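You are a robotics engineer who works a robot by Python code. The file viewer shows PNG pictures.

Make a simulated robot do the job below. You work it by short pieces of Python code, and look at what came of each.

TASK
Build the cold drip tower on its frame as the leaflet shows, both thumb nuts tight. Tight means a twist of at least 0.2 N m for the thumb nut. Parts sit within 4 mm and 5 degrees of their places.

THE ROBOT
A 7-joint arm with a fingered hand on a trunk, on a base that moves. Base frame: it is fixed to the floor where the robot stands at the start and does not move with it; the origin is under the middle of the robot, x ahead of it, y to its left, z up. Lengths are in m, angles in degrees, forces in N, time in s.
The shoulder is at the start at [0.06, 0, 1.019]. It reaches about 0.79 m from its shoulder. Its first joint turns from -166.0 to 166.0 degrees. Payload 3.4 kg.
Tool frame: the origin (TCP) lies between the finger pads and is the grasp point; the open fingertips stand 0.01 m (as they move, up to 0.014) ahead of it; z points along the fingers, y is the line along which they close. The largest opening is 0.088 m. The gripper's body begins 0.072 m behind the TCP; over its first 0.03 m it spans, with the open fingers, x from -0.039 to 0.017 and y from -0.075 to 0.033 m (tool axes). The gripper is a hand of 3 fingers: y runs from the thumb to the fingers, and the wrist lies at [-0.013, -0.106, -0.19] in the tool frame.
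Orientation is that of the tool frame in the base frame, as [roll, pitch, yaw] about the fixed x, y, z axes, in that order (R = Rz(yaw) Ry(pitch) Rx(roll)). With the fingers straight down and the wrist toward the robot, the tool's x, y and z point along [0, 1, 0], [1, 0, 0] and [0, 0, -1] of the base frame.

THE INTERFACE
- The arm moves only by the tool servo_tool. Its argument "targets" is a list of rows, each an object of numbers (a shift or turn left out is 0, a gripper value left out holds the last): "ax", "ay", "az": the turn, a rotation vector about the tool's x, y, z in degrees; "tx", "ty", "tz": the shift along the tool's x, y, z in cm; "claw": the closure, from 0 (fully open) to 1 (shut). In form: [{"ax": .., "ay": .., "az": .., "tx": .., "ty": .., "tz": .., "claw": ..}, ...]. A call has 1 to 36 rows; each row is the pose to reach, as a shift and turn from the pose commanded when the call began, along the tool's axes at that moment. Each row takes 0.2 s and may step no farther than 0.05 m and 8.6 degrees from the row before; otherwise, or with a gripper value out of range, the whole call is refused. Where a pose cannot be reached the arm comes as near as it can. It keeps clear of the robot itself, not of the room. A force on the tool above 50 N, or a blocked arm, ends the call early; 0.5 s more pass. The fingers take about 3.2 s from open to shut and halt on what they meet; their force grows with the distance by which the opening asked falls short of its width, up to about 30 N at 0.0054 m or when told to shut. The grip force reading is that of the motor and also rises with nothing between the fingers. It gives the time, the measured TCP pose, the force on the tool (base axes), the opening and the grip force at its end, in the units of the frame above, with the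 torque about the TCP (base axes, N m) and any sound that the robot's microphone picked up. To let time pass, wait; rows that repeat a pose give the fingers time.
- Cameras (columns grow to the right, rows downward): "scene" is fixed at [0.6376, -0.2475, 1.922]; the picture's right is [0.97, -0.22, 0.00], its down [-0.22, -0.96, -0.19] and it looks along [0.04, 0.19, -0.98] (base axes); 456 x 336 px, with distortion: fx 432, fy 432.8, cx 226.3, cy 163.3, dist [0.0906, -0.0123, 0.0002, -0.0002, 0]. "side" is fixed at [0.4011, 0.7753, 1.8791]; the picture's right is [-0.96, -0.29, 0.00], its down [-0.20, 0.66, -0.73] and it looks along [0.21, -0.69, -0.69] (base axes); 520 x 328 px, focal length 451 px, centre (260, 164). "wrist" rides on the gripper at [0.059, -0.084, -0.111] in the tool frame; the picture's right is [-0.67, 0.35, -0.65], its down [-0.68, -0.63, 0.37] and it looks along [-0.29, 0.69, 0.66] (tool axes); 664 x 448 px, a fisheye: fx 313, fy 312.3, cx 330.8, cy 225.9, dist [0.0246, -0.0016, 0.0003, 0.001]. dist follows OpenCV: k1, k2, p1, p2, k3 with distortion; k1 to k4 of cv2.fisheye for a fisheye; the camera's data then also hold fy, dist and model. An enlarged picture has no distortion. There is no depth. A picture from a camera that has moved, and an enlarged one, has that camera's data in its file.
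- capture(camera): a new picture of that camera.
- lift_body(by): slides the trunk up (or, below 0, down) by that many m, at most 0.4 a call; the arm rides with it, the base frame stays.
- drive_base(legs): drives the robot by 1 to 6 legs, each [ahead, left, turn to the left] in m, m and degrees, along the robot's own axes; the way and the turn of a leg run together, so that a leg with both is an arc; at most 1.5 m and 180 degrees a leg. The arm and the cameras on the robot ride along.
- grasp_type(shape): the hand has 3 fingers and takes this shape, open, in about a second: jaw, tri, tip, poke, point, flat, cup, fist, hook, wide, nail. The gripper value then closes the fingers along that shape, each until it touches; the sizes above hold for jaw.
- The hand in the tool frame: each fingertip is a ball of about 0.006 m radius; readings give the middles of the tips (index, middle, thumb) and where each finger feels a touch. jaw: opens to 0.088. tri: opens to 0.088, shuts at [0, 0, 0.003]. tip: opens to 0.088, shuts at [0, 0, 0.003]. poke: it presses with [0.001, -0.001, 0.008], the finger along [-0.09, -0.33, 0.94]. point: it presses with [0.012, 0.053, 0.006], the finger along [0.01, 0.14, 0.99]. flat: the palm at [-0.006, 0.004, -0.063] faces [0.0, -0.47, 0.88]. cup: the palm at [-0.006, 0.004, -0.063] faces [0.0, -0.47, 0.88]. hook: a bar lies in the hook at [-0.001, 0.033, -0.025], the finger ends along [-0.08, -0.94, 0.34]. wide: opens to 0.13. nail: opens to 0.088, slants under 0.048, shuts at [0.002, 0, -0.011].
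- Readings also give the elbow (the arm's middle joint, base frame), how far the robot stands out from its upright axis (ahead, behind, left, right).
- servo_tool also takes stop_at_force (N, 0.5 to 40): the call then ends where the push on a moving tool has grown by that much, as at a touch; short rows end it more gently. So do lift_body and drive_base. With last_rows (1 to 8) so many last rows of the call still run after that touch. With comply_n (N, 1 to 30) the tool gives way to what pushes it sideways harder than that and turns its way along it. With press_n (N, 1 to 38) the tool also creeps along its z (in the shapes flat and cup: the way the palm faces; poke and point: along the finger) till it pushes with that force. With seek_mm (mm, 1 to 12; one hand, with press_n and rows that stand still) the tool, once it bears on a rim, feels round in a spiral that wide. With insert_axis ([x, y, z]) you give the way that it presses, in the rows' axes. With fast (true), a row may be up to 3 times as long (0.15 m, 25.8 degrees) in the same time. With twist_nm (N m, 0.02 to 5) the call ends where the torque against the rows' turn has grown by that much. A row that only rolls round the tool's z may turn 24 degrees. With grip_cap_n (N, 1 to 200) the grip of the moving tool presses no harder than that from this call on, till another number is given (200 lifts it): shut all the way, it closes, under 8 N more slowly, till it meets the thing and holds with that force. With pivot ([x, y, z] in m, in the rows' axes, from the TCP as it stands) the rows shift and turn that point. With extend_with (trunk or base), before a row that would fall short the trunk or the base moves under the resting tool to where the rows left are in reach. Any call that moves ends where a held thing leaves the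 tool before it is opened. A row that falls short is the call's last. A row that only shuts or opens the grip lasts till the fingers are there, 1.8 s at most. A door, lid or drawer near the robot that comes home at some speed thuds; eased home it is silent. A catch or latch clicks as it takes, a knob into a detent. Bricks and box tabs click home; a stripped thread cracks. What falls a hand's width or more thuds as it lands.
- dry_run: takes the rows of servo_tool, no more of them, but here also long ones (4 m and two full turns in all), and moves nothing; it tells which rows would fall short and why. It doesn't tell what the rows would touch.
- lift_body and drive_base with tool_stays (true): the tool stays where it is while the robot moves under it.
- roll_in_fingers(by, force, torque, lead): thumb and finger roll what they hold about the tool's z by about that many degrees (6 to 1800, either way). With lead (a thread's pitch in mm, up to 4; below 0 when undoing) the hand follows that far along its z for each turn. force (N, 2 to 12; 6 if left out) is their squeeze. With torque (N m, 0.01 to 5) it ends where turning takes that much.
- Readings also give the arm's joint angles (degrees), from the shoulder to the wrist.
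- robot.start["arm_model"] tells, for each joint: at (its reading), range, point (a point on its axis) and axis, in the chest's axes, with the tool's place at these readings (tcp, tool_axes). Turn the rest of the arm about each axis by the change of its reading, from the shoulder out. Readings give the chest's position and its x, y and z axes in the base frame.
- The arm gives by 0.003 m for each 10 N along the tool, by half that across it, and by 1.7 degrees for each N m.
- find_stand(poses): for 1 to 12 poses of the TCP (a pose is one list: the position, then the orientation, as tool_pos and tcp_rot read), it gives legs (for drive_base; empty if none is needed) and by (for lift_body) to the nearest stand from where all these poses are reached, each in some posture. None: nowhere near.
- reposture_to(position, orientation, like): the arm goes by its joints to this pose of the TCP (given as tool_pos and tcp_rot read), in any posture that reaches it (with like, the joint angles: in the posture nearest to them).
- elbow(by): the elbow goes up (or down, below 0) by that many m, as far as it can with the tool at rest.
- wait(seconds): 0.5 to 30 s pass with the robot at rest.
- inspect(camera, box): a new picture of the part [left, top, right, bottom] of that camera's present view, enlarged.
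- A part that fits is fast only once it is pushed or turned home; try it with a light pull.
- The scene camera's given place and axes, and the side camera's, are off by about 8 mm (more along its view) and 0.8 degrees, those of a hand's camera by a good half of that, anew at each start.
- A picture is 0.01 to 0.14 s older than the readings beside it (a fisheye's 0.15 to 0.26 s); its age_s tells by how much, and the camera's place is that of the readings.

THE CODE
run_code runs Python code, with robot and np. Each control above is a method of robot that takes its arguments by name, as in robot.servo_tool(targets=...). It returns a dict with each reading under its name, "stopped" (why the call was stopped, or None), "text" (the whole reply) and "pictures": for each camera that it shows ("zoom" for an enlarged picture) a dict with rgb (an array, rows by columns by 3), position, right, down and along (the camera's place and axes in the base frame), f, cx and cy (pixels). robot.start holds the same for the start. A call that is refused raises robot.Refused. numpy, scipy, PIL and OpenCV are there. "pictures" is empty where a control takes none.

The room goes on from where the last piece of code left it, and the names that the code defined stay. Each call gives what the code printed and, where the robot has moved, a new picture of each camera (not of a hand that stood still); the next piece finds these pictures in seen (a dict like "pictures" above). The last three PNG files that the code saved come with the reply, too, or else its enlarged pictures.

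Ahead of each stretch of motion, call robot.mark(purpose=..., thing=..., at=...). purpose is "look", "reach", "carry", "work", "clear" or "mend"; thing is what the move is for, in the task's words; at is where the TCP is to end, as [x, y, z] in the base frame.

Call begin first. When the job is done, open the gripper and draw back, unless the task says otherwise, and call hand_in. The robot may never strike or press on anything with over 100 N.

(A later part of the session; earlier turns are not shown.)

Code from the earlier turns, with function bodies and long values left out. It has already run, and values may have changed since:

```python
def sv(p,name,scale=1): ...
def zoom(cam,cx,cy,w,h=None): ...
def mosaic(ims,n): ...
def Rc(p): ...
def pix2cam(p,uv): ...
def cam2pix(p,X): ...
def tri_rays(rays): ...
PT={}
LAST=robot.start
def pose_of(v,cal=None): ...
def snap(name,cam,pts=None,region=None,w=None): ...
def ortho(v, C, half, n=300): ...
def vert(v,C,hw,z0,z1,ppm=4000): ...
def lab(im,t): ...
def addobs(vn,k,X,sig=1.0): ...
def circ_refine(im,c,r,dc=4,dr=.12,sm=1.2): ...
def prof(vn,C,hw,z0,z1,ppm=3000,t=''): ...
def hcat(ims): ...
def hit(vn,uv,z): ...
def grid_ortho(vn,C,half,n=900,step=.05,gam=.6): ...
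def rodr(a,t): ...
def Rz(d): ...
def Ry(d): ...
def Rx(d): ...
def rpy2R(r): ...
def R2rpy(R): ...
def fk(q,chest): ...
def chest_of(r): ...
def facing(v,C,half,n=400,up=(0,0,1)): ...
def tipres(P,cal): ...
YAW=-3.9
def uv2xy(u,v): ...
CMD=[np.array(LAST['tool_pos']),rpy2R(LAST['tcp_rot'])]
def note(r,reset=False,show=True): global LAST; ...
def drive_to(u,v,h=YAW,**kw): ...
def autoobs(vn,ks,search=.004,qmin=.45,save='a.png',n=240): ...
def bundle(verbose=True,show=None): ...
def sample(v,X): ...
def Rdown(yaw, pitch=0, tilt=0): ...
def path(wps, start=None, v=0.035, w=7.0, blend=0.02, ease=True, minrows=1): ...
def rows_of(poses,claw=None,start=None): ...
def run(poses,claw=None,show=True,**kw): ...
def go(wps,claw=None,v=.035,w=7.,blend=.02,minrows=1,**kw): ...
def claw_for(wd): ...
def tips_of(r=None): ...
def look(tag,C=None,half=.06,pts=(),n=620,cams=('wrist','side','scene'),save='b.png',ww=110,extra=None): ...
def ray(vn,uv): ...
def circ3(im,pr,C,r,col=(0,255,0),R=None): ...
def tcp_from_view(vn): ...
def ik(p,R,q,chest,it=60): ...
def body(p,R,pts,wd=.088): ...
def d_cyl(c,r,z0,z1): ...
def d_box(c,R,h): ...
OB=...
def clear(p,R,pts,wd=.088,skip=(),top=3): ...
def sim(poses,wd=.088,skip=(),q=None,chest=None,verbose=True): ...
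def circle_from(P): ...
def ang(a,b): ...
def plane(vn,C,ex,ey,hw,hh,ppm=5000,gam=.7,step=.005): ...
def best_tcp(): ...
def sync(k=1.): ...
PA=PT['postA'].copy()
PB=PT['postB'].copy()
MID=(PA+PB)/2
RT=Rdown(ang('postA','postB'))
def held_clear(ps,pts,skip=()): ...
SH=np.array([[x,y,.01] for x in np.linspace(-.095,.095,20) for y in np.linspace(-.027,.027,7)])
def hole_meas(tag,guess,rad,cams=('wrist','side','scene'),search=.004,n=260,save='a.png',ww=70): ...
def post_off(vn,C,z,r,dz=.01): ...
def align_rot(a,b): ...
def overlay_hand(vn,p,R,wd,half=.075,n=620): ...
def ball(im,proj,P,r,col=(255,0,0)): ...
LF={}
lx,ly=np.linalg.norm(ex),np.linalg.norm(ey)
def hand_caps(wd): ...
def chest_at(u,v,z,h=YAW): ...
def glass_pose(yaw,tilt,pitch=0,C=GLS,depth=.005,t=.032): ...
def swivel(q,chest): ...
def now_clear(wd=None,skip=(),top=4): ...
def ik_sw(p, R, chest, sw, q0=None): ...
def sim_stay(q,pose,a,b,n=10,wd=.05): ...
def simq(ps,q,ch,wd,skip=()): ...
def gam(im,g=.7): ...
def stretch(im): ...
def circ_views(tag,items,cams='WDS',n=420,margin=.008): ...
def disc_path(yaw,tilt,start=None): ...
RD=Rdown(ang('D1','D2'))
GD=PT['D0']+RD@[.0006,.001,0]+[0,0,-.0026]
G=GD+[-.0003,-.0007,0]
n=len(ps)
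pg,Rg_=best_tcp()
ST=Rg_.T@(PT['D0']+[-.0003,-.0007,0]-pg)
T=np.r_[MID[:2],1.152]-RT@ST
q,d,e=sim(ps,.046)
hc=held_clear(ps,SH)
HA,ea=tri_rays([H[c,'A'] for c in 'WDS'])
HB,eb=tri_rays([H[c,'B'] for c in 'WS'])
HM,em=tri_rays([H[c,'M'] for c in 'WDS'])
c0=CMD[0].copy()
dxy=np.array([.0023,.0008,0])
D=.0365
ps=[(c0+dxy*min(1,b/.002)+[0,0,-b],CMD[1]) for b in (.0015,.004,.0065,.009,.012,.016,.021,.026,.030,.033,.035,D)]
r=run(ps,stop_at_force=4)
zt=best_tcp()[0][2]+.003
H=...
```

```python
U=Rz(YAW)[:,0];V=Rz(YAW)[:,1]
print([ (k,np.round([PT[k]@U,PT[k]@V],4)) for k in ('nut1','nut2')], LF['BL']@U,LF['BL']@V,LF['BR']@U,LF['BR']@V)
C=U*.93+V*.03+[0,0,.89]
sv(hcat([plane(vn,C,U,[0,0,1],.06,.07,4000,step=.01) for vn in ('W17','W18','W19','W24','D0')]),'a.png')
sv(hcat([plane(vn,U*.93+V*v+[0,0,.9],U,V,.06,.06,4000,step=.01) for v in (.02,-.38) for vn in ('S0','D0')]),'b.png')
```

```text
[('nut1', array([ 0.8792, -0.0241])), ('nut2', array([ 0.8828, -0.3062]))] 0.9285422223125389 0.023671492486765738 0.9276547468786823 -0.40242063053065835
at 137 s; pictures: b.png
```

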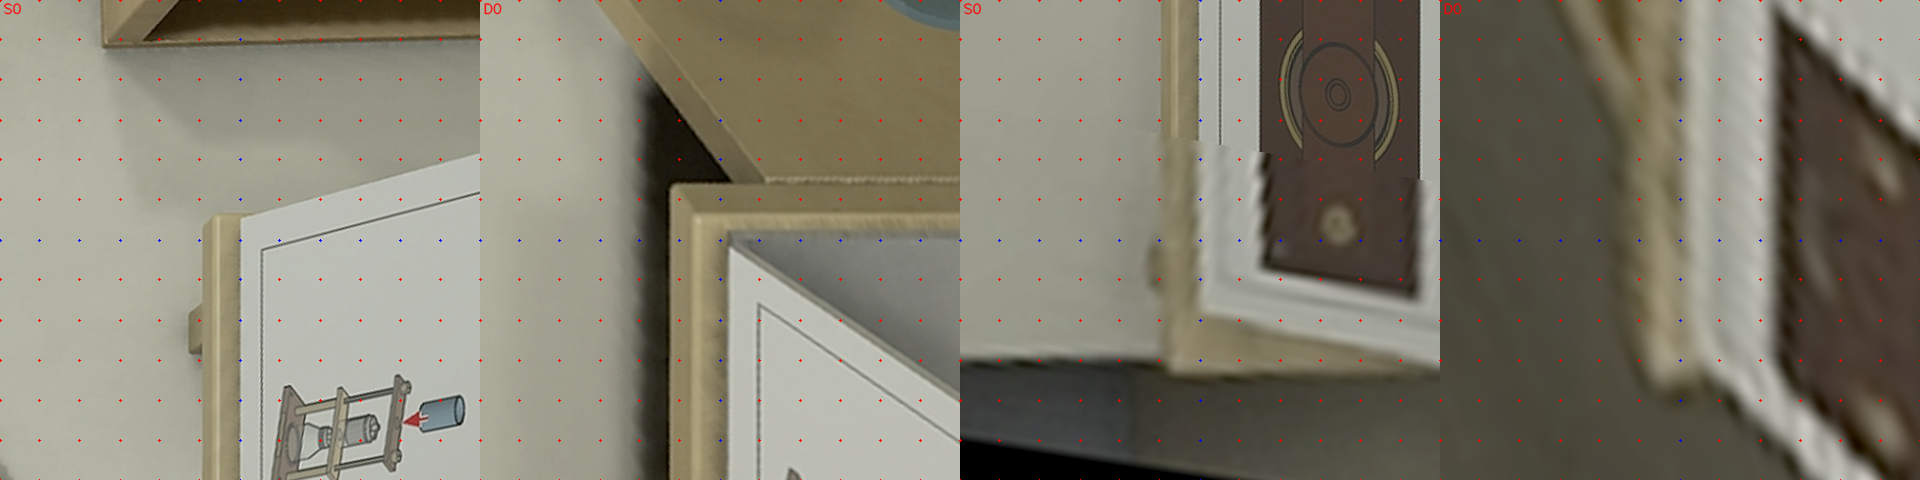

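```python
OB['ledge']=d_box(U*1.012+V*-.194+[0,0,.894],Rz(YAW),np.array([.09,.222,.009]))
OB['dshelf']=d_box(np.r_[MID[:2],1.1125],Rz(YAW),np.array([.027,.096,.006]))
jaw_caps=hand_caps; SHAPE=['jaw']
def hand_caps(wd):
    c=jaw_caps(wd)
    if SHAPE[0]=='jaw': return c
    t=wd/2+.0065
    return [x for x in c if x[0] not in('index','middle')]+[('index',[.008,.024,-.064],[.004,.028+.4*t,-.028],.0085),('index',[.004,.028+.4*t,-.028],[0,t,.003],.007),('middle',[-.011,.028,-.062],[-.009,.027,-.027],.0085),('middle',[-.009,.027,-.027],[-.008,.002,-.028],.0075)]
SHAPE[0]='tip'; N1=PT['nut1'].copy();N2=PT['nut2'].copy(); sync(); c0=CMD[0].copy()
up=path([(c0+[0,0,.05],None,.018)]); q1,s=simq(up,np.array(LAST['joint angles']),chest_of(LAST),.066,['dshelf'])
def nut_path(N,yaw,start=None):
    Rn=Rdown(yaw); Pn=np.r_[N[:2],.7955]
    via=U*.78+V*min(N@V,-.07)+[0,0,1.15]
    return Pn,Rn,path([(via,Rdown((yaw+86)/2+10)),(Pn-U*.03+[0,0,.13],Rn),(Pn-U*.008+[0,0,.055],Rn,.025),(Pn+[0,0,.028],Rn,.015)],start=start,blend=.04)
for N,yaws in ((N1,(110,120,130,140,150)),(N2,(60,75,90,105))):
    for yaw in yaws:
        Pn,Rn,ps=nut_path(N,yaw,up[-1]); q,s=simq(ps+[(Pn+[0,0,.014],Rn),(Pn,Rn)],q1,chest_of(LAST),.04); print(yaw,s,clear(Pn,Rn,fk(q,chest_of(LAST))[2],.04))
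```

```text
110 (0.0002, 'leaflet', 'middle') j6min 19 j7 -58..28 j4 77..92 step 12 sw -7.2 [(0.0162, 'ledge', 'palm'), (0.0203, 'leaflet', 'palm'), (0.0464, 'lshelf', 'cam')]
120 (0.0009, 'leaflet', 'middle') j6min 27 j7 -72..27 j4 72..92 step 13 sw -6.7 [(0.0156, 'ledge', 'palm'), (0.0197, 'leaflet', 'palm'), (0.0544, 'lshelf', 'cam')]
130 (0.0015, 'leaflet', 'palm') j6min 36 j7 -81..27 j4 66..92 step 14 sw -5.5 [(0.0155, 'ledge', 'palm'), (0.0192, 'leaflet', 'palm'), (0.0683, 'lshelf', 'cam')]
140 (0.0021, 'leaflet', 'palm') j6min 46 j7 -87..26 j4 58..92 step 16 sw -4.4 [(0.0159, 'ledge', 'palm'), (0.0184, 'leaflet', 'palm'), (0.0822, 'dshelf', 'fore')]
150 (0.0032, 'leaflet', 'palm') j6min 56 j7 -92..26 j4 48..92 step 17 sw -3.6 [(0.0167, 'leaflet', 'palm'), (0.0167, 'ledge', 'palm'), (0.085, 'dshelf', 'fore')]
60 (-0.0079, 'leaflet', 'index') j6min 22 j7 -37..30 j4 58..95 step 7 sw 16.4 [(0.0158, 'leaflet', 'palm'), (0.0166, 'ledge', 'palm'), (0.1236, 'dshelf', 'elbow')]
75 (-0.0092, 'leaflet', 'index') j6min 27 j7 -45..30 j4 53..95 step 8 sw 10.9 [(0.0156, 'leaflet', 'palm'), (0.0162, 'ledge', 'palm'), (0.1469, 'dshelf', 'elbow')]
90 (-0.0083, 'leaflet', 'index') j6min 38 j7 -61..29 j4 47..95 step 10 sw 10.0 [(0.0151, 'leaflet', 'palm'), (0.0158, 'ledge', 'palm'), (0.1628, 'dshelf', 'elbow')]
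105 (-0.0089, 'leaflet', 'middle') j6min 54 j7 -71..29 j4 26..95 step 12 sw 11.7 [(0.0138, 'leaflet', 'palm'), (0.0138, 'ledge', 'palm'), (0.1868, 'dshelf', 'elbow')]
at 137 s; pictures: none, as the robot has not moved
```

```python
def nut_wps(N,yaw):
    Rn=Rdown(yaw); Pn=np.r_[N[:2],.7965]
    via=U*.76+V*min(N@V*.7,-.06)+[0,0,1.16]
    return Pn,Rn,[(via,Rdown((yaw+86)/2+5)),(Pn-U*.05+[0,0,.17],Rn),(Pn-U*.035+[0,0,.07],Rn,.028),(Pn-U*.003+[0,0,.024],Rn,.017)]
for N,yaw in ((N2,80),(N1,125)):
    Pn,Rn,w_=nut_wps(N,yaw); ps=path(w_,start=up[-1],blend=.035); q,s=simq(ps+[(Pn+[0,0,.012],Rn),(Pn,Rn)],q1,chest_of(LAST),.04); print(yaw,s)
q,d,e=sim(ps,.04,q=q1); assert d>.009 and e<.001
robot.mark(purpose='clear',thing='dark shelf',at=[float(x) for x in up[-1][0]])
r=run([tuple(CMD)]+up,claw_for(.07))
robot.mark(purpose='reach',thing='thumb nut',at=[float(x) for x in Pn])
r=note(robot.grasp_type(shape='tip'),show=False)
r=run(ps,claw_for(.04)); print(now_clear())
look('32',C=N1+[0,0,.01],half=.045,ww=120,pts=[N1],extra=lambda im,pr:(circ3(im,pr,N1,.0125),))
H=hole_meas('32b',dict(N=N1),dict(N=.0031),search=.003)
sv(circ_views('32',[(N1,[.0031,.0125])],n=420),'c.png')
```

```text
80 (-0.0019, 'leaflet', 'palm') j6min 30 j7 -51..30 j4 54..94 step 7 sw 7.8
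125 (0.0051, 'leaflet', 'palm') j6min 32 j7 -78..27 j4 70..92 step 14 sw -4.7
rows 20 ik err 0.0 q [  8.7  54.3   4.7  71.6  41.3  33.6 -75.9] elbow [ 0.523  -0.1215  1.1639] [(0.0051, 'leaflet', 'palm', 19), (0.0088, 'ledge', 'middle', 19), (0.0221, 'postB', 'thumb', 2), (0.0342, 'dshelf', 'cam', 11)]
Traceback (most recent call last):
  File "code59", line 8, in <module>
    q,d,e=sim(ps,.04,q=q1); assert d>.009 and e<.001
                                   ^^^^^^^^^^^^^^^^^
AssertionError
at 137 s; pictures: none, as the robot has not moved
```

```python
OB['leaflet']=d_box((LF['BL']+LF['TR'])/2,np.array([(LF['TL']-LF['BL'])/lx,-V,np.cross((LF['TL']-LF['BL'])/lx,-V)]).T,np.array([lx/2+.003,ly/2+.008,.005]))
def nut_wps(N,yaw):
    Rn=Rdown(yaw); Rl=Rdown(yaw,13); Pn=np.r_[N[:2],.7965]
    via=U*.76+V*min(N@V*.7,-.06)+[0,0,1.16]
    return Pn,Rn,[(via,Rdown((yaw+86)/2+5,5)),(Pn-U*.045+[0,0,.17],Rl),(Pn-U*.03+[0,0,.07],Rl,.028),(Pn-U*.003+[0,0,.022],Rl,.017)]
for N,yaw in ((N2,80),(N1,125)):
    Pn,Rn,w_=nut_wps(N,yaw); ps=path(w_,start=up[-1],blend=.035); q,s=simq(ps+path([(Pn,Rn)],start=ps[-1],v=.008,w=4),q1,chest_of(LAST),.04); print(yaw,s)
q,d,e=sim(ps,.04,q=q1); assert d>.011 and e<.001
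robot.mark(purpose='clear',thing='dark shelf',at=[float(x) for x in up[-1][0]])
r=run([tuple(CMD)]+up,claw_for(.07))
robot.mark(purpose='reach',thing='thumb nut',at=[float(x) for x in Pn])
r=note(robot.grasp_type(shape='tip'),show=False)
r=run(ps,claw_for(.04)); print(now_clear())
look('32',C=N1+[0,0,.01],half=.045,ww=120,pts=[N1],extra=lambda im,pr:(circ3(im,pr,N1,.0125),))
H=hole_meas('32b',dict(N=N1),dict(N=.0031),search=.003)
sv(circ_views('32',[(N1,[.0031,.0125])],n=420),'c.png')
```

```text
80 (0.0157, 'ledge', 'palm') j6min 16 j7 -95..30 j4 54..96 step 11 sw 19.2
125 (0.0147, 'ledge', 'palm') j6min 32 j7 -111..27 j4 70..95 step 14 sw 7.2
rows 20 ik err 0.0 q [  13.1   52.8    5.8   81.3   75.1   32.2 -111.3] elbow [ 0.5158 -0.1373  1.1699] [(0.0198, 'ledge', 'middle', 19), (0.0211, 'postB', 'thumb', 2), (0.0255, 'leaflet', 'middle', 18), (0.0355, 'dshelf', 'thumb', 2)]
t 139.2 stop None pos [0.6917 0.0698 1.1646] rot [179.9, 0.0, 86.2] meas-cmd [-1.6 -1.2 -0.9] [ 0.04 -0.03  0.02]
  F [0.5, 0.1, 1.2] T [0.04, 0.02, 0.0] w 0.0719 g 0.1 q [-10.3, -4.8, 17.3, 91.3, -17.5, 61.0, 32.6] el [0.3066, -0.0661, 1.3027] chest [0.2353, -0.0725, 1.0394]
  tips [[0.005, 0.0397, 0.0032], [-0.0101, 0.0408, 0.0023], [0.0, -0.0425, 0.0029]] {"joints allow a turn about the tool's z of": [70.0, -120.0]}
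t 145.6 stop None pos [ 0.8714 -0.0839  0.8165] rot [167.2, 0.0, 124.7] meas-cmd [-1.1 -0.3 -2. ] [-0.11  0.16 -0.3 ]
  F [0.7, 0.7, 0.6] T [-0.01, 0.02, -0.04] w 0.0399 g 0.0 q [14.4, 52.7, 7.3, 81.8, 74.1, 31.2, -111.2] el [0.5157, -0.1436, 1.1687] chest [0.2358, -0.0729, 1.0394]
  tips [[-0.0002, 0.0246, 0.0028], [-0.0072, -0.0033, -0.0395], [0.0005, -0.0266, 0.0032]] {"joints allow a turn about the tool's z of": [20.0, -50.0]}
[(0.021, 'ledge', 'middle'), (0.0277, 'leaflet', 'palm'), (0.0596, 'lshelf', 'cam'), (0.0782, 'postBl', 'cam')]
W32b N [-0.02 -0.59] r 3.37 q 1.21
D32b N [0.08 0.02] r 3.06 q 0.98
S32b N [-2.73 -3.06] r 2.92 q 0.36
at 146 s; pictures: scene, wrist, side, b.png, a.png, c.png
```

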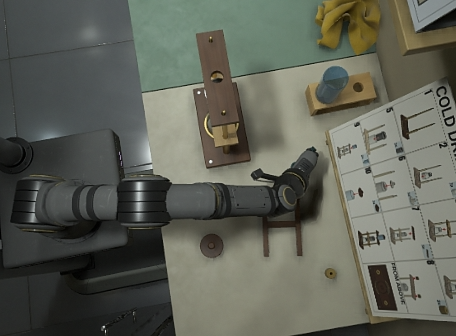

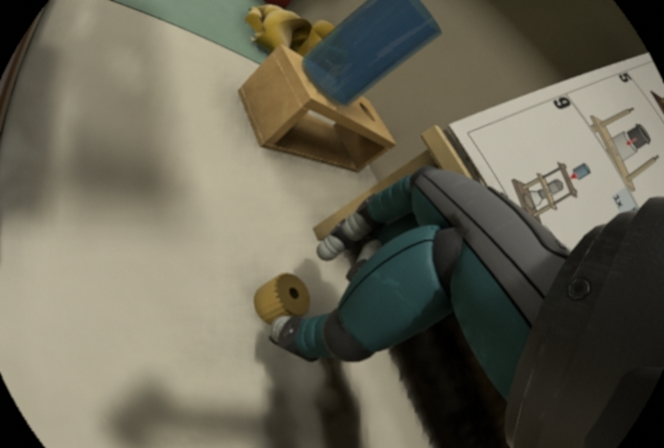

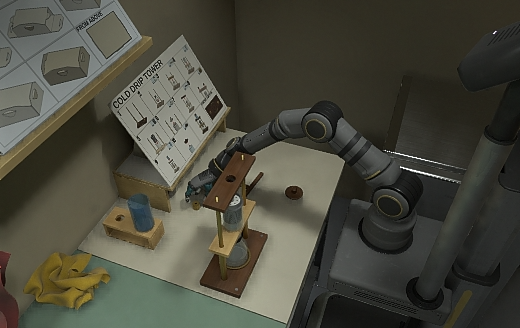

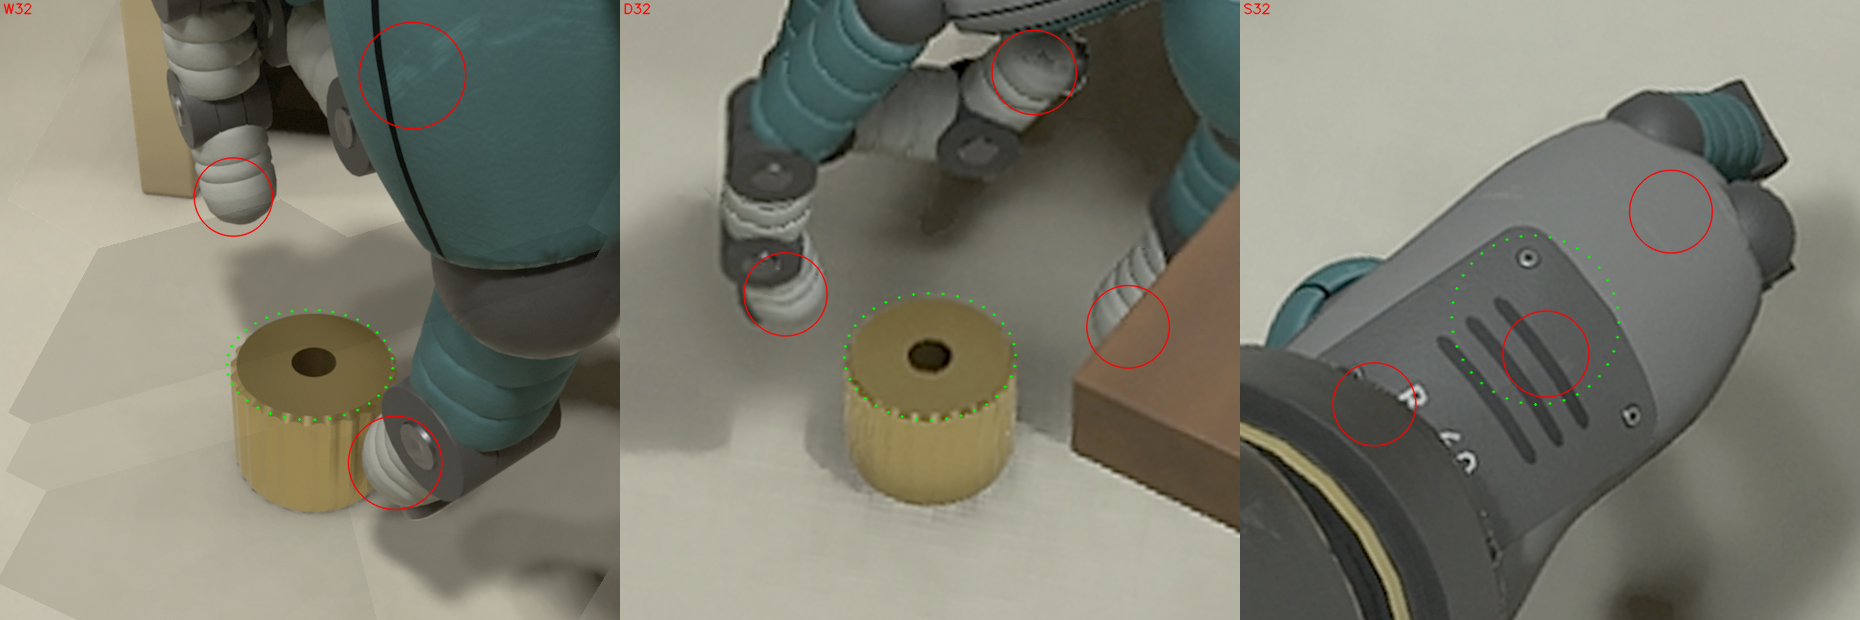

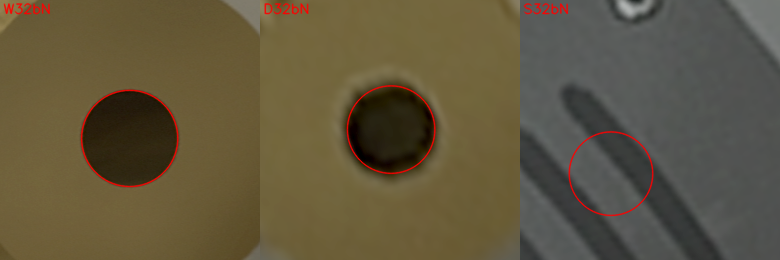

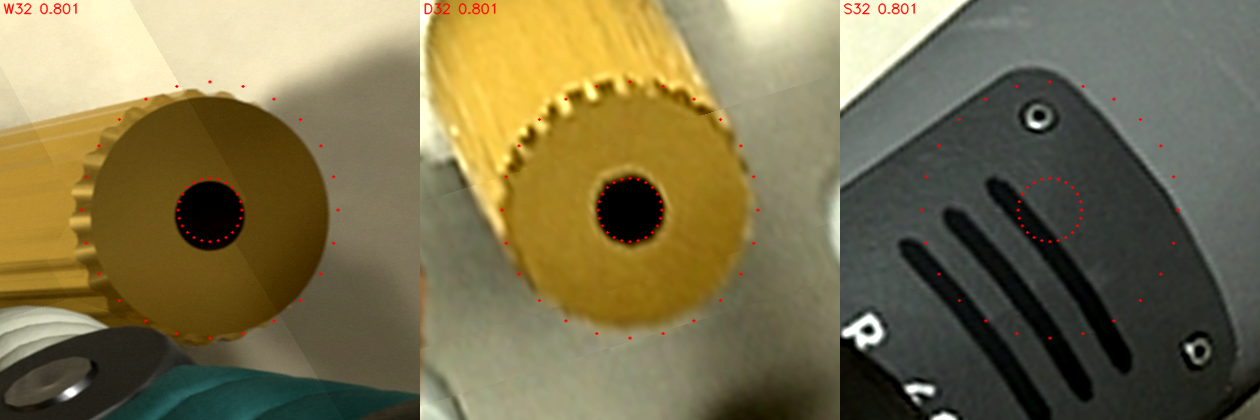

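```python
import io,contextlib
def nut_in_tool(ztop,guess=None,tag='n',search=.004):
    with contextlib.redirect_stdout(io.StringIO()):
        g=np.r_[np.array(LAST['tool_pos'])[:2],ztop] if guess is None else guess
        H=hole_meas(tag,dict(N=g),dict(N=.00335),cams=('wrist',),search=search,save='c.png',ww=80)
    o,d=H['W','N']; X=o+d*(ztop-o[2])/d[2]; p,R=tcp_from_view('W'+tag); return R.T@(X-p)
def take_nut(N,Pn,Rn):
    sync(); ps=path([(Pn+[0,-.0003,0],Rn)],v=.008,w=4); r=run(ps,stop_at_force=4)
    assert not r['stopped']
    nt=nut_in_tool(N[2],N); print('nut in tool',nt)
    P=CMD[0]+CMD[1]@np.array([nt[0],nt[1]+.0005,0]) if np.hypot(nt[0],nt[1]+.0005)>.0006 else CMD[0]
    r=run([(P,CMD[1])]*3,[claw_for(.04),1,1],grip_cap_n=10)
    nt=nut_in_tool(N[2],N); print('nut in tool',nt); return nt
NT=take_nut(N1,Pn,Rn)
look('33',C=N1,half=.04,ww=120,pts=[N1],extra=lambda im,pr:(circ3(im,pr,N1,.0125),))
```

```text
t 147.2 stop None pos [ 0.8736 -0.0832  0.7958] rot [-179.7, 0.1, 125.2] meas-cmd [-1.9  0.9 -0.7] [-0.25  0.19  0.2 ]
  F [-0.7, 0.6, 0.7] T [0.01, -0.01, 0.04] w 0.0399 g 0.0 q [1.3, 58.0, -7.2, 69.9, 56.4, 36.4, -84.4] el [0.5324, -0.0972, 1.1496] chest [0.237, -0.0718, 1.0396]
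  tips [[-0.0002, 0.0246, 0.0028], [-0.0072, -0.0033, -0.0395], [0.0005, -0.0266, 0.0032]] {"joints allow a turn about the tool's z of": [120.0, -30.0]}
nut in tool [-0.0004  0.0008 -0.0045]
t 149.2 stop None pos [ 0.875  -0.0832  0.7964] rot [-179.8, 0.2, 125.2] meas-cmd [-1.8  0.5 -0.1] [-0.28  0.05  0.2 ]
  F [-0.6, 0.3, -0.5] T [0.0, 0.0, 0.0] w 0.0207 g 9.8 q [1.2, 58.2, -7.2, 69.5, 56.3, 36.5, -84.2] el [0.5351, -0.0998, 1.1483] chest [0.237, -0.0718, 1.0396]
  tips [[0.0003, 0.0158, 0.0028], [-0.0069, -0.0029, -0.0446], [0.0007, -0.0149, 0.0012]] {'mean force': [0.05, 0.19, -0.28], 'touch': [[0.0013, 0.0133, 0.0028], None, [-0.0008, -0.0114, 0.0026]], "joints allow a turn about the tool's z of": [120.0, -30.0]}
nut in tool [-0.0009  0.0012 -0.0039]
at 149 s; pictures: scene, wrist, side, c.png, b.png
```

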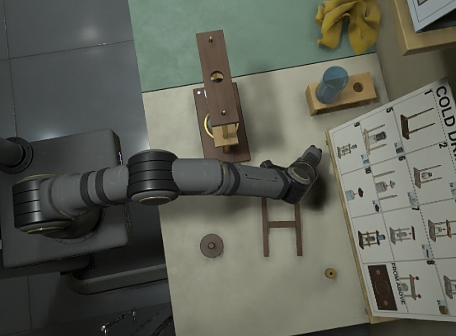

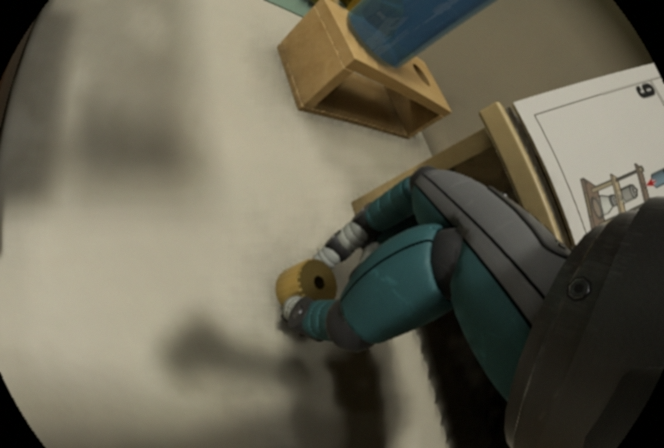

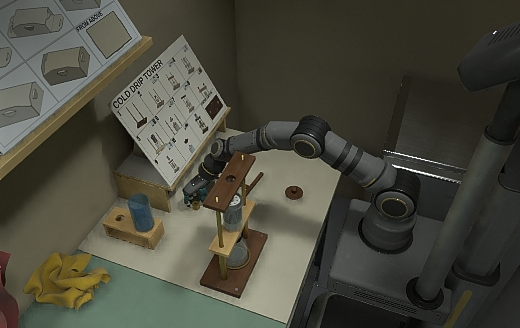

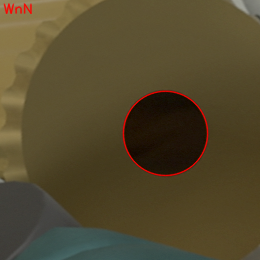

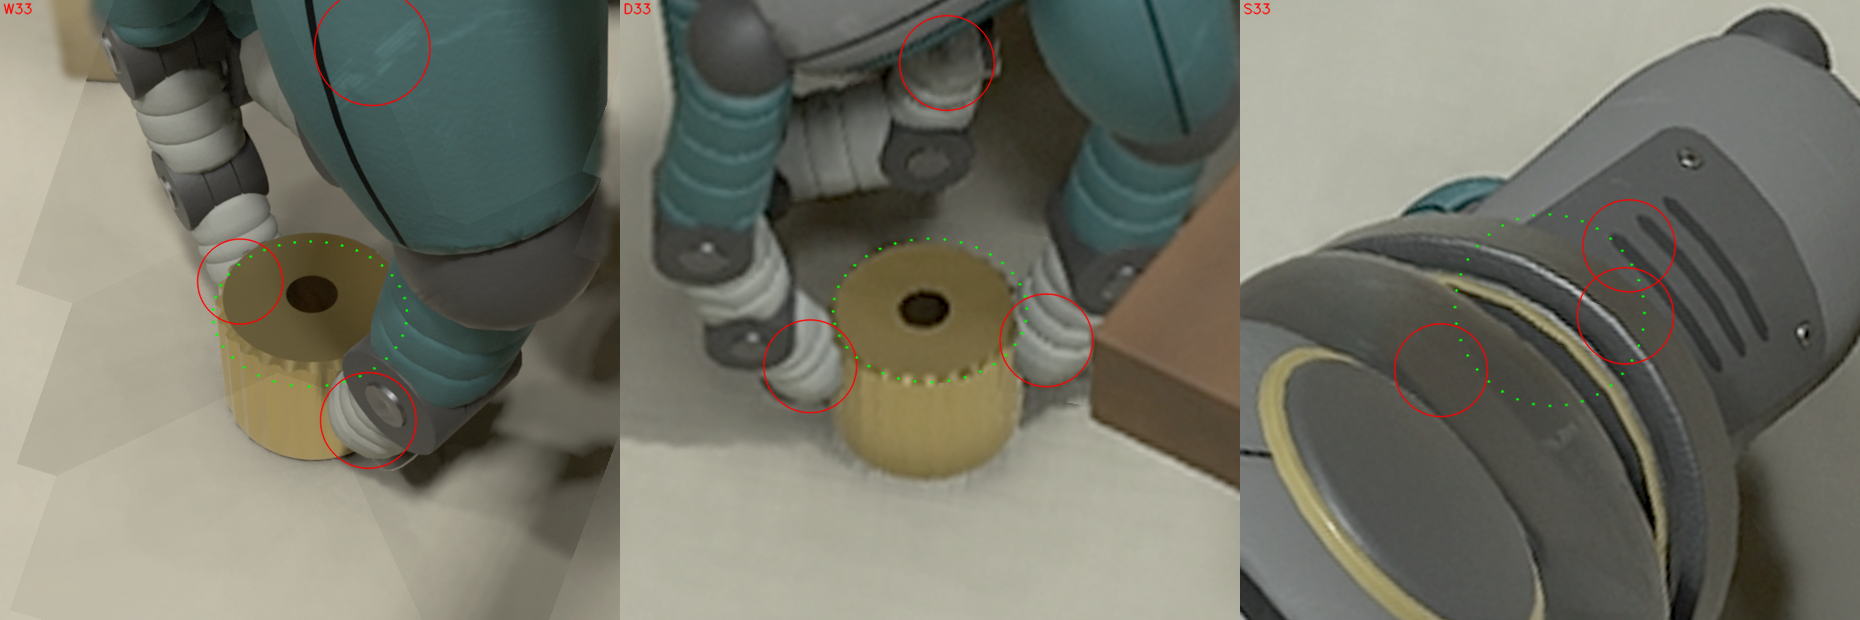

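```python
def carry_nut(Pp,NT,yaw0,via):
    sync(); c0=CMD[0].copy(); Rt=Rdown(88); T=Pp+[0,0,.026]-Rt@NT
    ps=path([(c0+[0,0,.008]-U*.004,None,.008),(c0-U*.045+[0,0,.04],None,.022),(via,Rdown((yaw0+88)/2)),(T+[.01,-.02,.035],Rt,.03),(T+[0,0,.014],Rt,.018),(T,Rt,.01)],blend=.03)
    q,d,e=sim(ps,.022,['postA','postB']); sim(ps[:-4],.022); assert d>.009 and e<.001
    robot.mark(purpose='carry',thing='thumb nut',at=[float(x) for x in T-[0,0,.008]])
    return run(ps)
def nut_check(tag,Pp,NT):
    p,R=best_tcp(); C=p+R@NT
    H=hole_meas(tag+'h',dict(N=C),dict(N=.0033),search=.003)
    look(tag,C=C-[0,0,.015],half=.035,ww=120,pts=[C,Pp],extra=lambda im,pr:(circ3(im,pr,C,.0122),circ3(im,pr,C-[0,0,.02],.0122),circ3(im,pr,Pp,.002,(0,255,255))))
    sv(hcat([prof(c+tag,Pp,.025,1.10,1.18,8000) for c in 'WDS']),'c.png')
    X,e=tri_rays([H[c,'N'] for c in 'WD']); print('guess',(C-Pp)*1000,'WD',(X-Pp)*1000,e); X,e=tri_rays([H[c,'N'] for c in 'WDS']); print('WDS',(X-Pp)*1000,e)
    return H
r=carry_nut(PA,NT,125,np.array([.79,-.07,1.17]))
H=nut_check('34',PA,NT)
```

```text
rows 25 ik err 0.0 q [-51.1   3.5 -12.1  84.2 -23.6  63.7  43.1] elbow [ 0.3366 -0.0437  1.2977] [(0.0101, 'dshelf', 'cam', 8), (0.0137, 'ledge', 'palm', 0), (0.0263, 'leaflet', 'palm', 1), (0.0362, 'lshelf', 'cam', 3)]
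rows 21 ik err 0.0 q [-48.    4.1 -14.1  77.5 -19.5  67.3  35. ] elbow [ 0.3406 -0.0452  1.2972] [(0.0101, 'dshelf', 'cam', 8), (0.0137, 'ledge', 'palm', 0), (0.0263, 'leaflet', 'palm', 1), (0.0282, 'postB', 'cam', 9)]
t 155.0 stop None pos [0.6941 0.1437 1.1564] rot [-179.6, -0.3, 88.4] meas-cmd [ 0.7 -2.5  1.9] [0.31 0.39 0.4 ]
  F [0.2, -0.4, 0.1] T [0.01, 0.01, 0.03] w 0.0203 g 10.0 q [-47.5, 3.7, -9.4, 83.4, -22.5, 63.9, 41.6] el [0.3366, -0.0451, 1.2967] chest [0.2365, -0.071, 1.039]
  tips [[0.0003, 0.0158, 0.0028], [-0.007, -0.0022, -0.0485], [0.0007, -0.0149, 0.0012]] {'touch': [[0.001, 0.013, 0.0031], None, [0.0004, -0.0104, 0.0023]], "joints allow a turn about the tool's z of": [70.0, -120.0]}
W34h N [-0.42  0.05] r 3.35 q 0.93
D34h N [-0.47  0.72] r 3.19 q 0.78
S34h N [-0.68  1.86] r 3.21 q 1.05
guess [ 0.0894 -2.9176 28.275 ] WD [ 0.1369 -3.1893 27.376 ] [np.float64(0.00018347775605594686), np.float64(0.00018347775605593846)]
WDS [-0.8058 -1.8322 29.2189] [np.float64(0.0005667331111829912), np.float64(0.00036968592376049526), np.float64(0.00027937873447142535)]
at 155 s; pictures: scene, wrist, side, a.png, b.png, c.png
```

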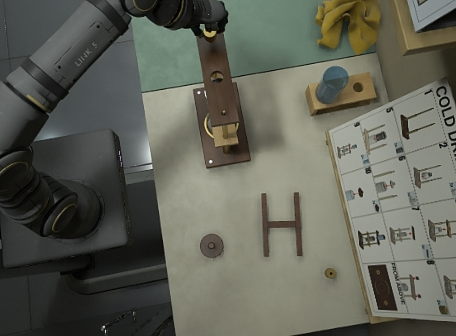

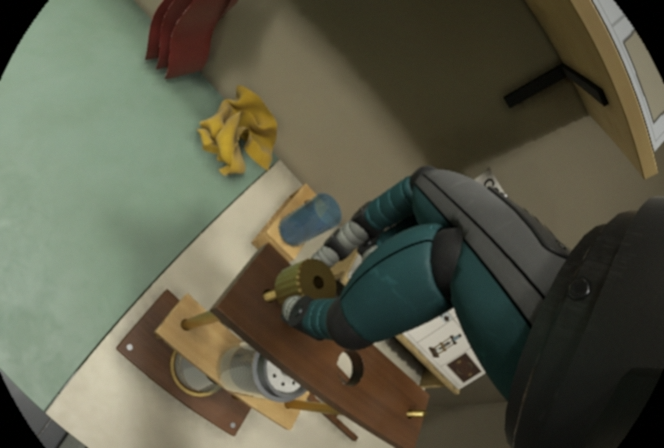

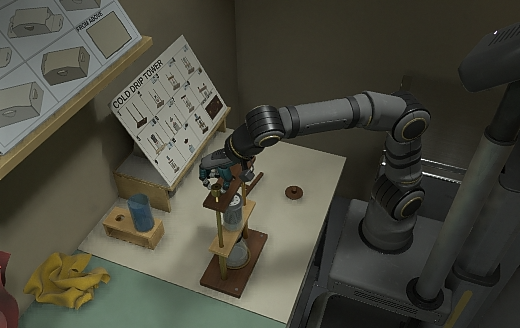

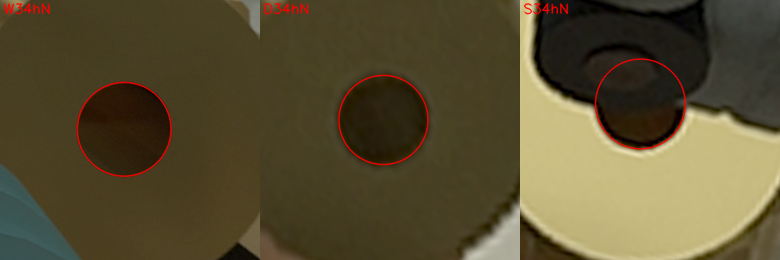

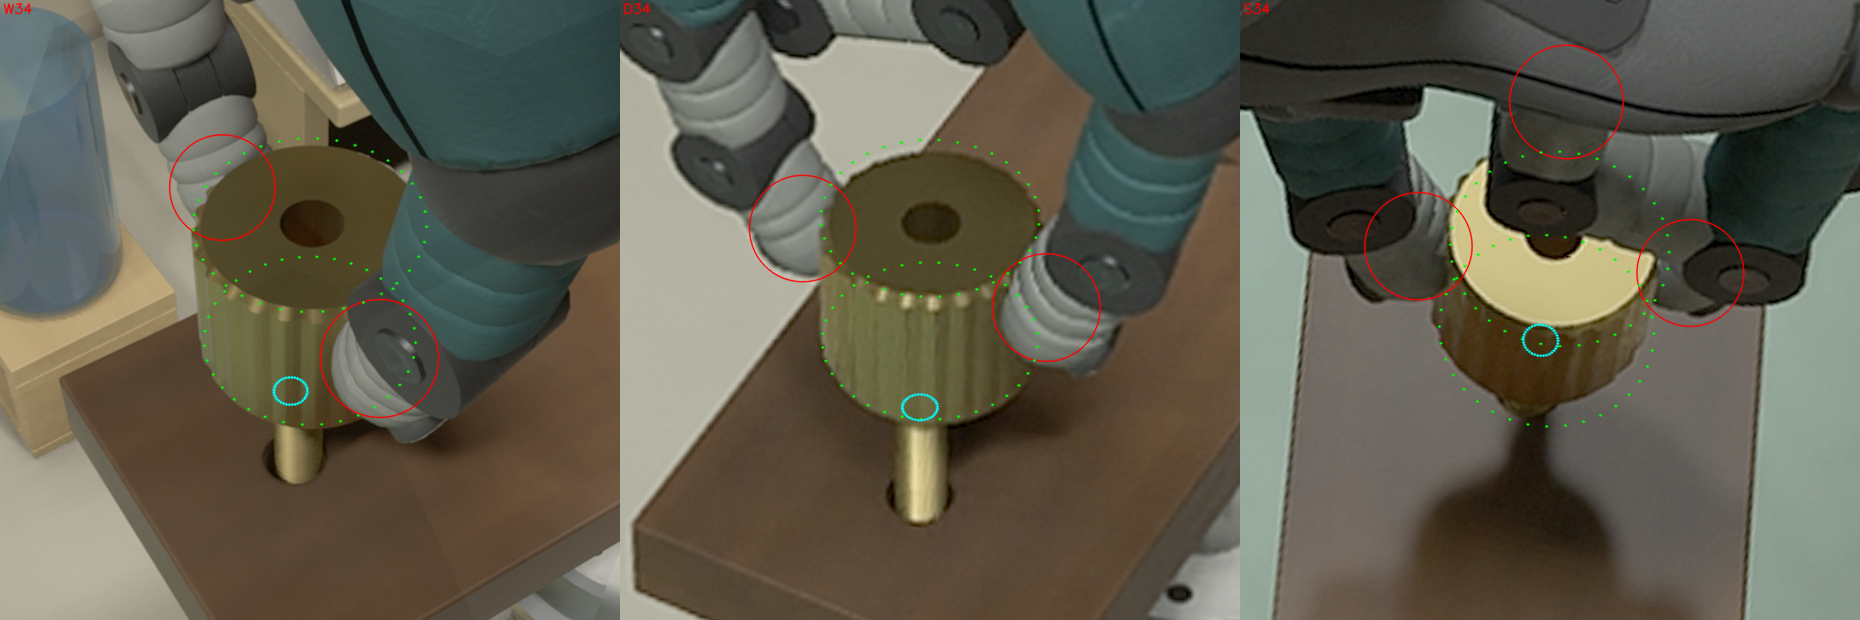

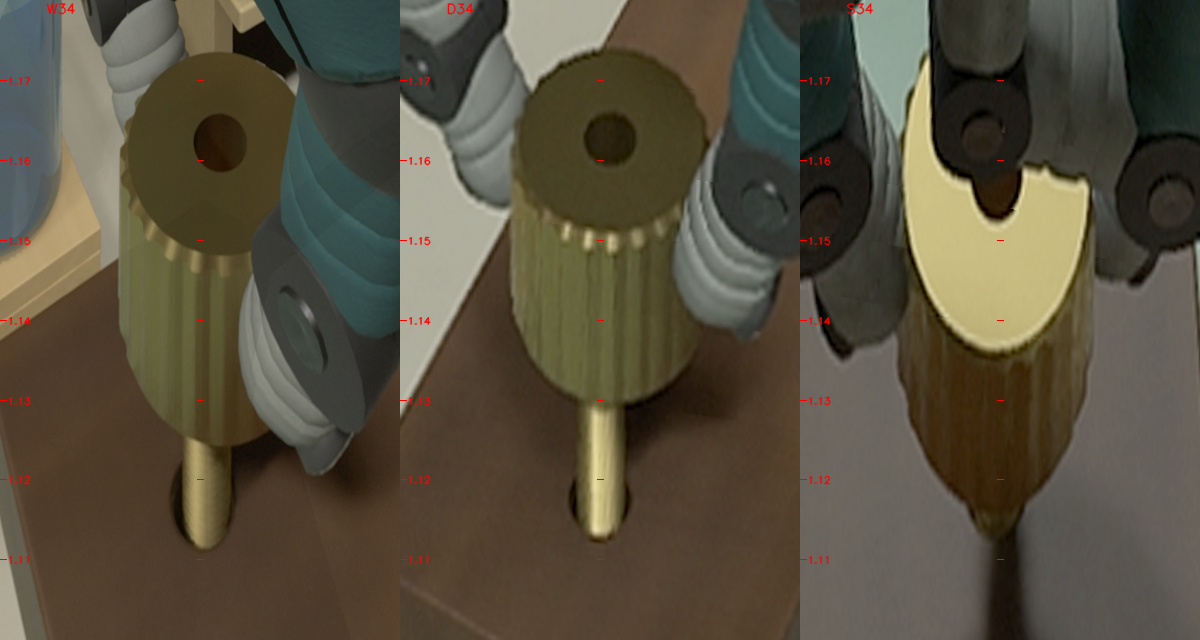

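```python
X,e=tri_rays([H[c,'N'] for c in 'DS']); print((X-PA)*1000,e)
def seat_nut(dxy,gap):
    c0=CMD[0].copy(); bs=[.0015,gap*.5,gap-.002,gap-.0005]+list(gap+np.arange(.001,.0105,.0015))
    return run([(c0+np.array(dxy)*min(1,b/.0015)+[0,0,-b],CMD[1]) for b in bs],stop_at_force=3)
r=seat_nut([.0006,.0015,0],X[2]-.02-PA[2])
H=nut_check('35',PA,NT); X,e=tri_rays([H[c,'N'] for c in 'DS']); print((X-PA)*1000,e)
```

```text
[-0.6782 -1.4905 29.0838] [np.float64(2.4942485057873858e-05), np.float64(2.4942485057852953e-05)]
t 157.6 stop None pos [0.695  0.1447 1.1374] rot [-179.7, -0.2, 88.1] meas-cmd [ 1. -3.  2.] [0.21 0.29 0.1 ]
  F [1.6, -0.2, 0.0] T [0.01, -0.02, 0.02] w 0.0206 g 10.7 q [-47.5, 3.4, -9.2, 87.3, -23.5, 60.7, 43.5] el [0.336, -0.0481, 1.2978] chest [0.2366, -0.0709, 1.0391]
  tips [[0.0003, 0.0158, 0.0028], [-0.007, -0.0022, -0.0485], [0.0007, -0.0149, 0.0012]] {'touch': [[0.0004, 0.0135, 0.0033], None, [-0.0007, -0.0114, 0.0016]], "joints allow a turn about the tool's z of": [70.0, -120.0]}
W35h N [-0.98  0.55] r 3.35 q 1.01
D35h N [-0.18  0.09] r 3.24 q 0.98
S35h N [-0.75  2.72] r 3.13 q 0.99
guess [ 0.7973 -1.6942  8.5351] WD [ 0.6054 -1.7719  7.9081] [np.float64(0.0003369309202104912), np.float64(0.0003369309202102419)]
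WDS [-0.3977 -0.1797 10.0767] [np.float64(0.0008098232655080823), np.float64(0.00038188261180029874), np.float64(0.0004805939654039211)]
[-0.1138  0.0255 10.4503] [np.float64(2.0375944960035534e-05), np.float64(2.0375944960136897e-05)]
at 158 s; pictures: scene, wrist, side, a.png, b.png, c.png
```

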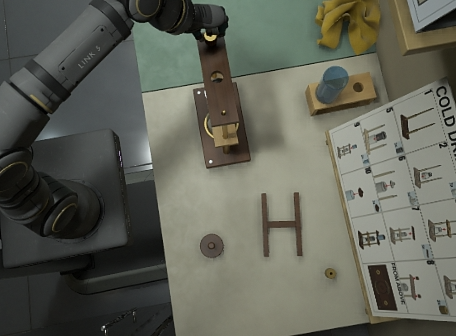

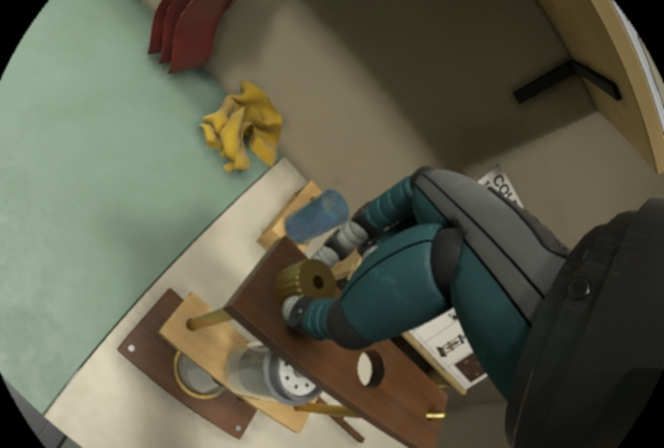

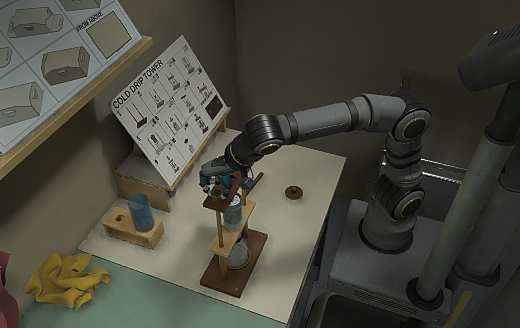

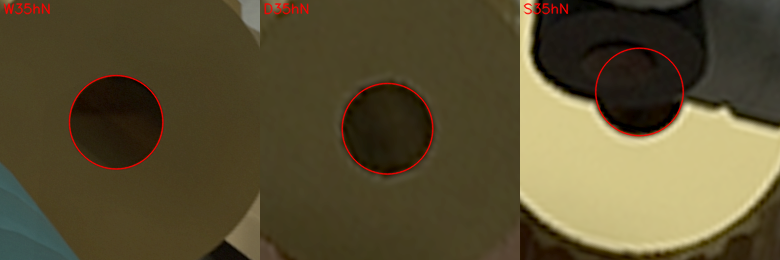

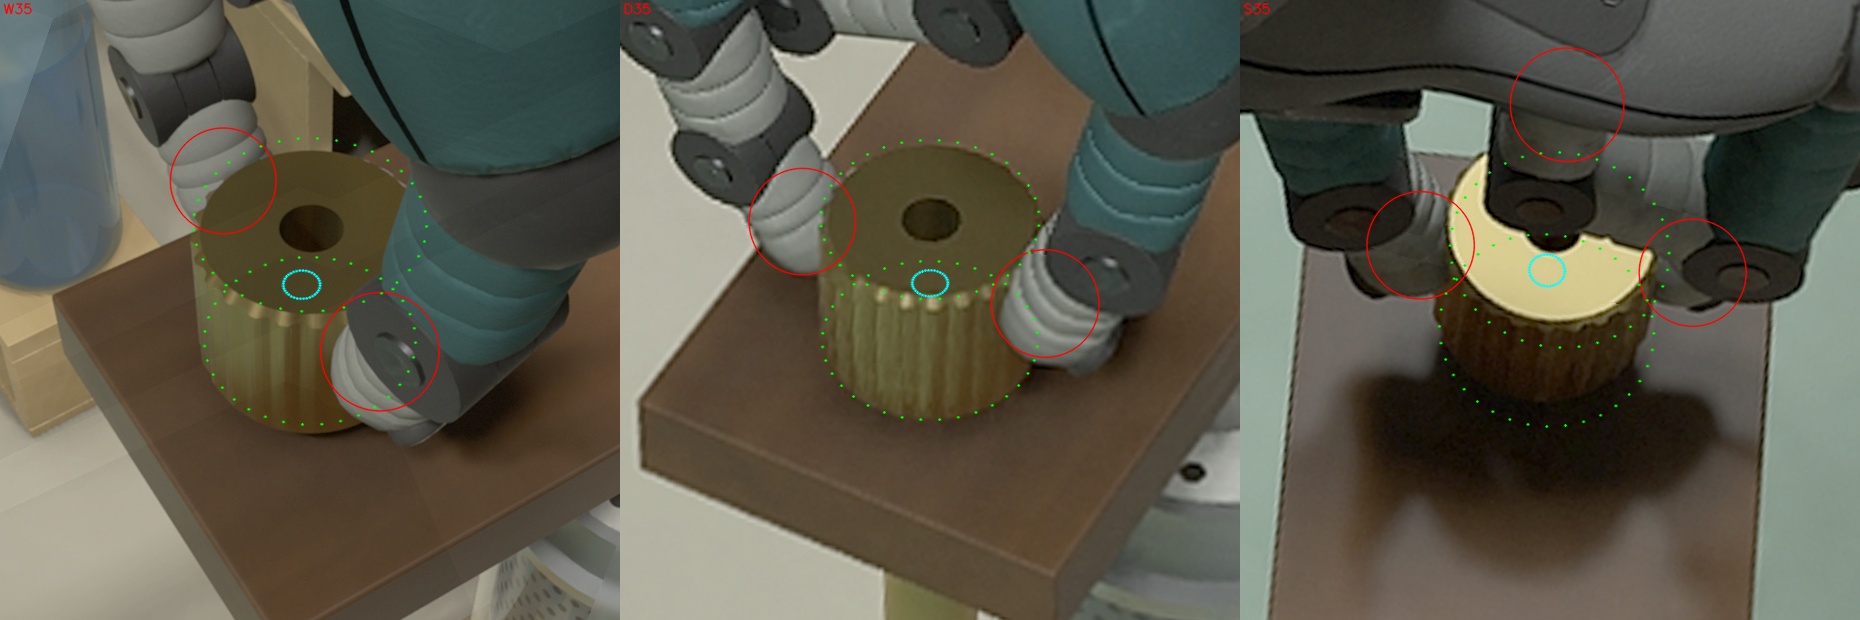

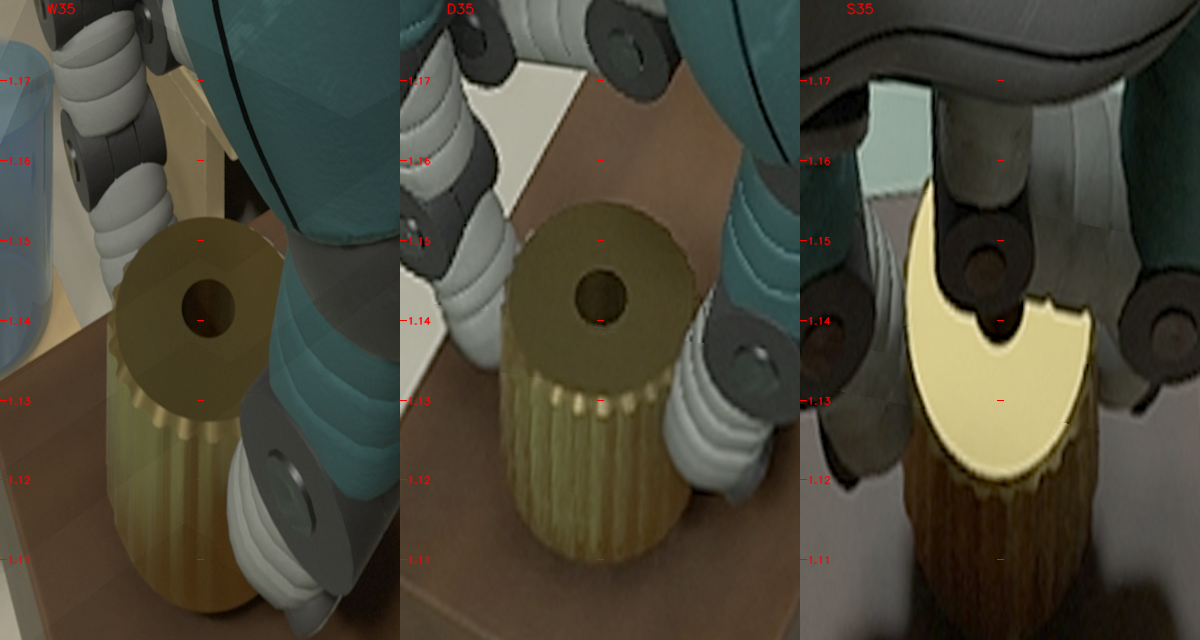

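```python
c0=CMD[0].copy()
r=run([(c0+[0,0,-b],CMD[1]) for b in np.arange(.001,.0065,.001)],stop_at_force=3)
def nut_top(tag,Pp,z,cams=('side','scene')):
    with contextlib.redirect_stdout(io.StringIO()): H=hole_meas(tag,dict(N=np.r_[Pp[:2],z]),dict(N=.0032),search=.003,cams=cams)
    o,d=H['D','N']; s=((Pp-o)[:2]@d[:2])/(d[:2]@d[:2]); X=o+s*d; print('nut top z',round(X[2],5),'lateral',np.round((X-Pp)[:2]*1000,2)); return X[2]
z=nut_top('36',PA,1.141)
```

```text
t 159.0 stop stopped in row 4: the force on the tool changed by as much as was asked; the commanded pose now lies on the row's line, as far along as the tool got pos [0.6952 0.1447 1.1372] rot [-179.7, -0.3, 88.3] meas-cmd [0. 0. 0.] [0. 0. 0.]
  F [0.9, 0.1, 2.1] T [0.0, 0.0, 0.05] w 0.0207 g 9.5 q [-47.4, 3.5, -9.1, 87.3, -23.4, 60.6, 43.4] el [0.3336, -0.0426, 1.2931] chest [0.2363, -0.071, 1.039]
  tips [[0.0003, 0.0158, 0.0028], [-0.007, -0.0022, -0.0485], [0.0007, -0.0149, 0.0012]] {'touch': [[0.0006, 0.012, 0.0038], None, [-0.0001, -0.0105, 0.0026]], "joints allow a turn about the tool's z of": [70.0, -120.0], 'stopped in row 4': "the force on the tool changed by as much as was asked; the commanded pose now lies on the row's line, as far along as the tool got"}
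nut top z 1.14268 lateral [-0.11 -0.05]
at 159 s; pictures: scene, wrist, side, a.png
```

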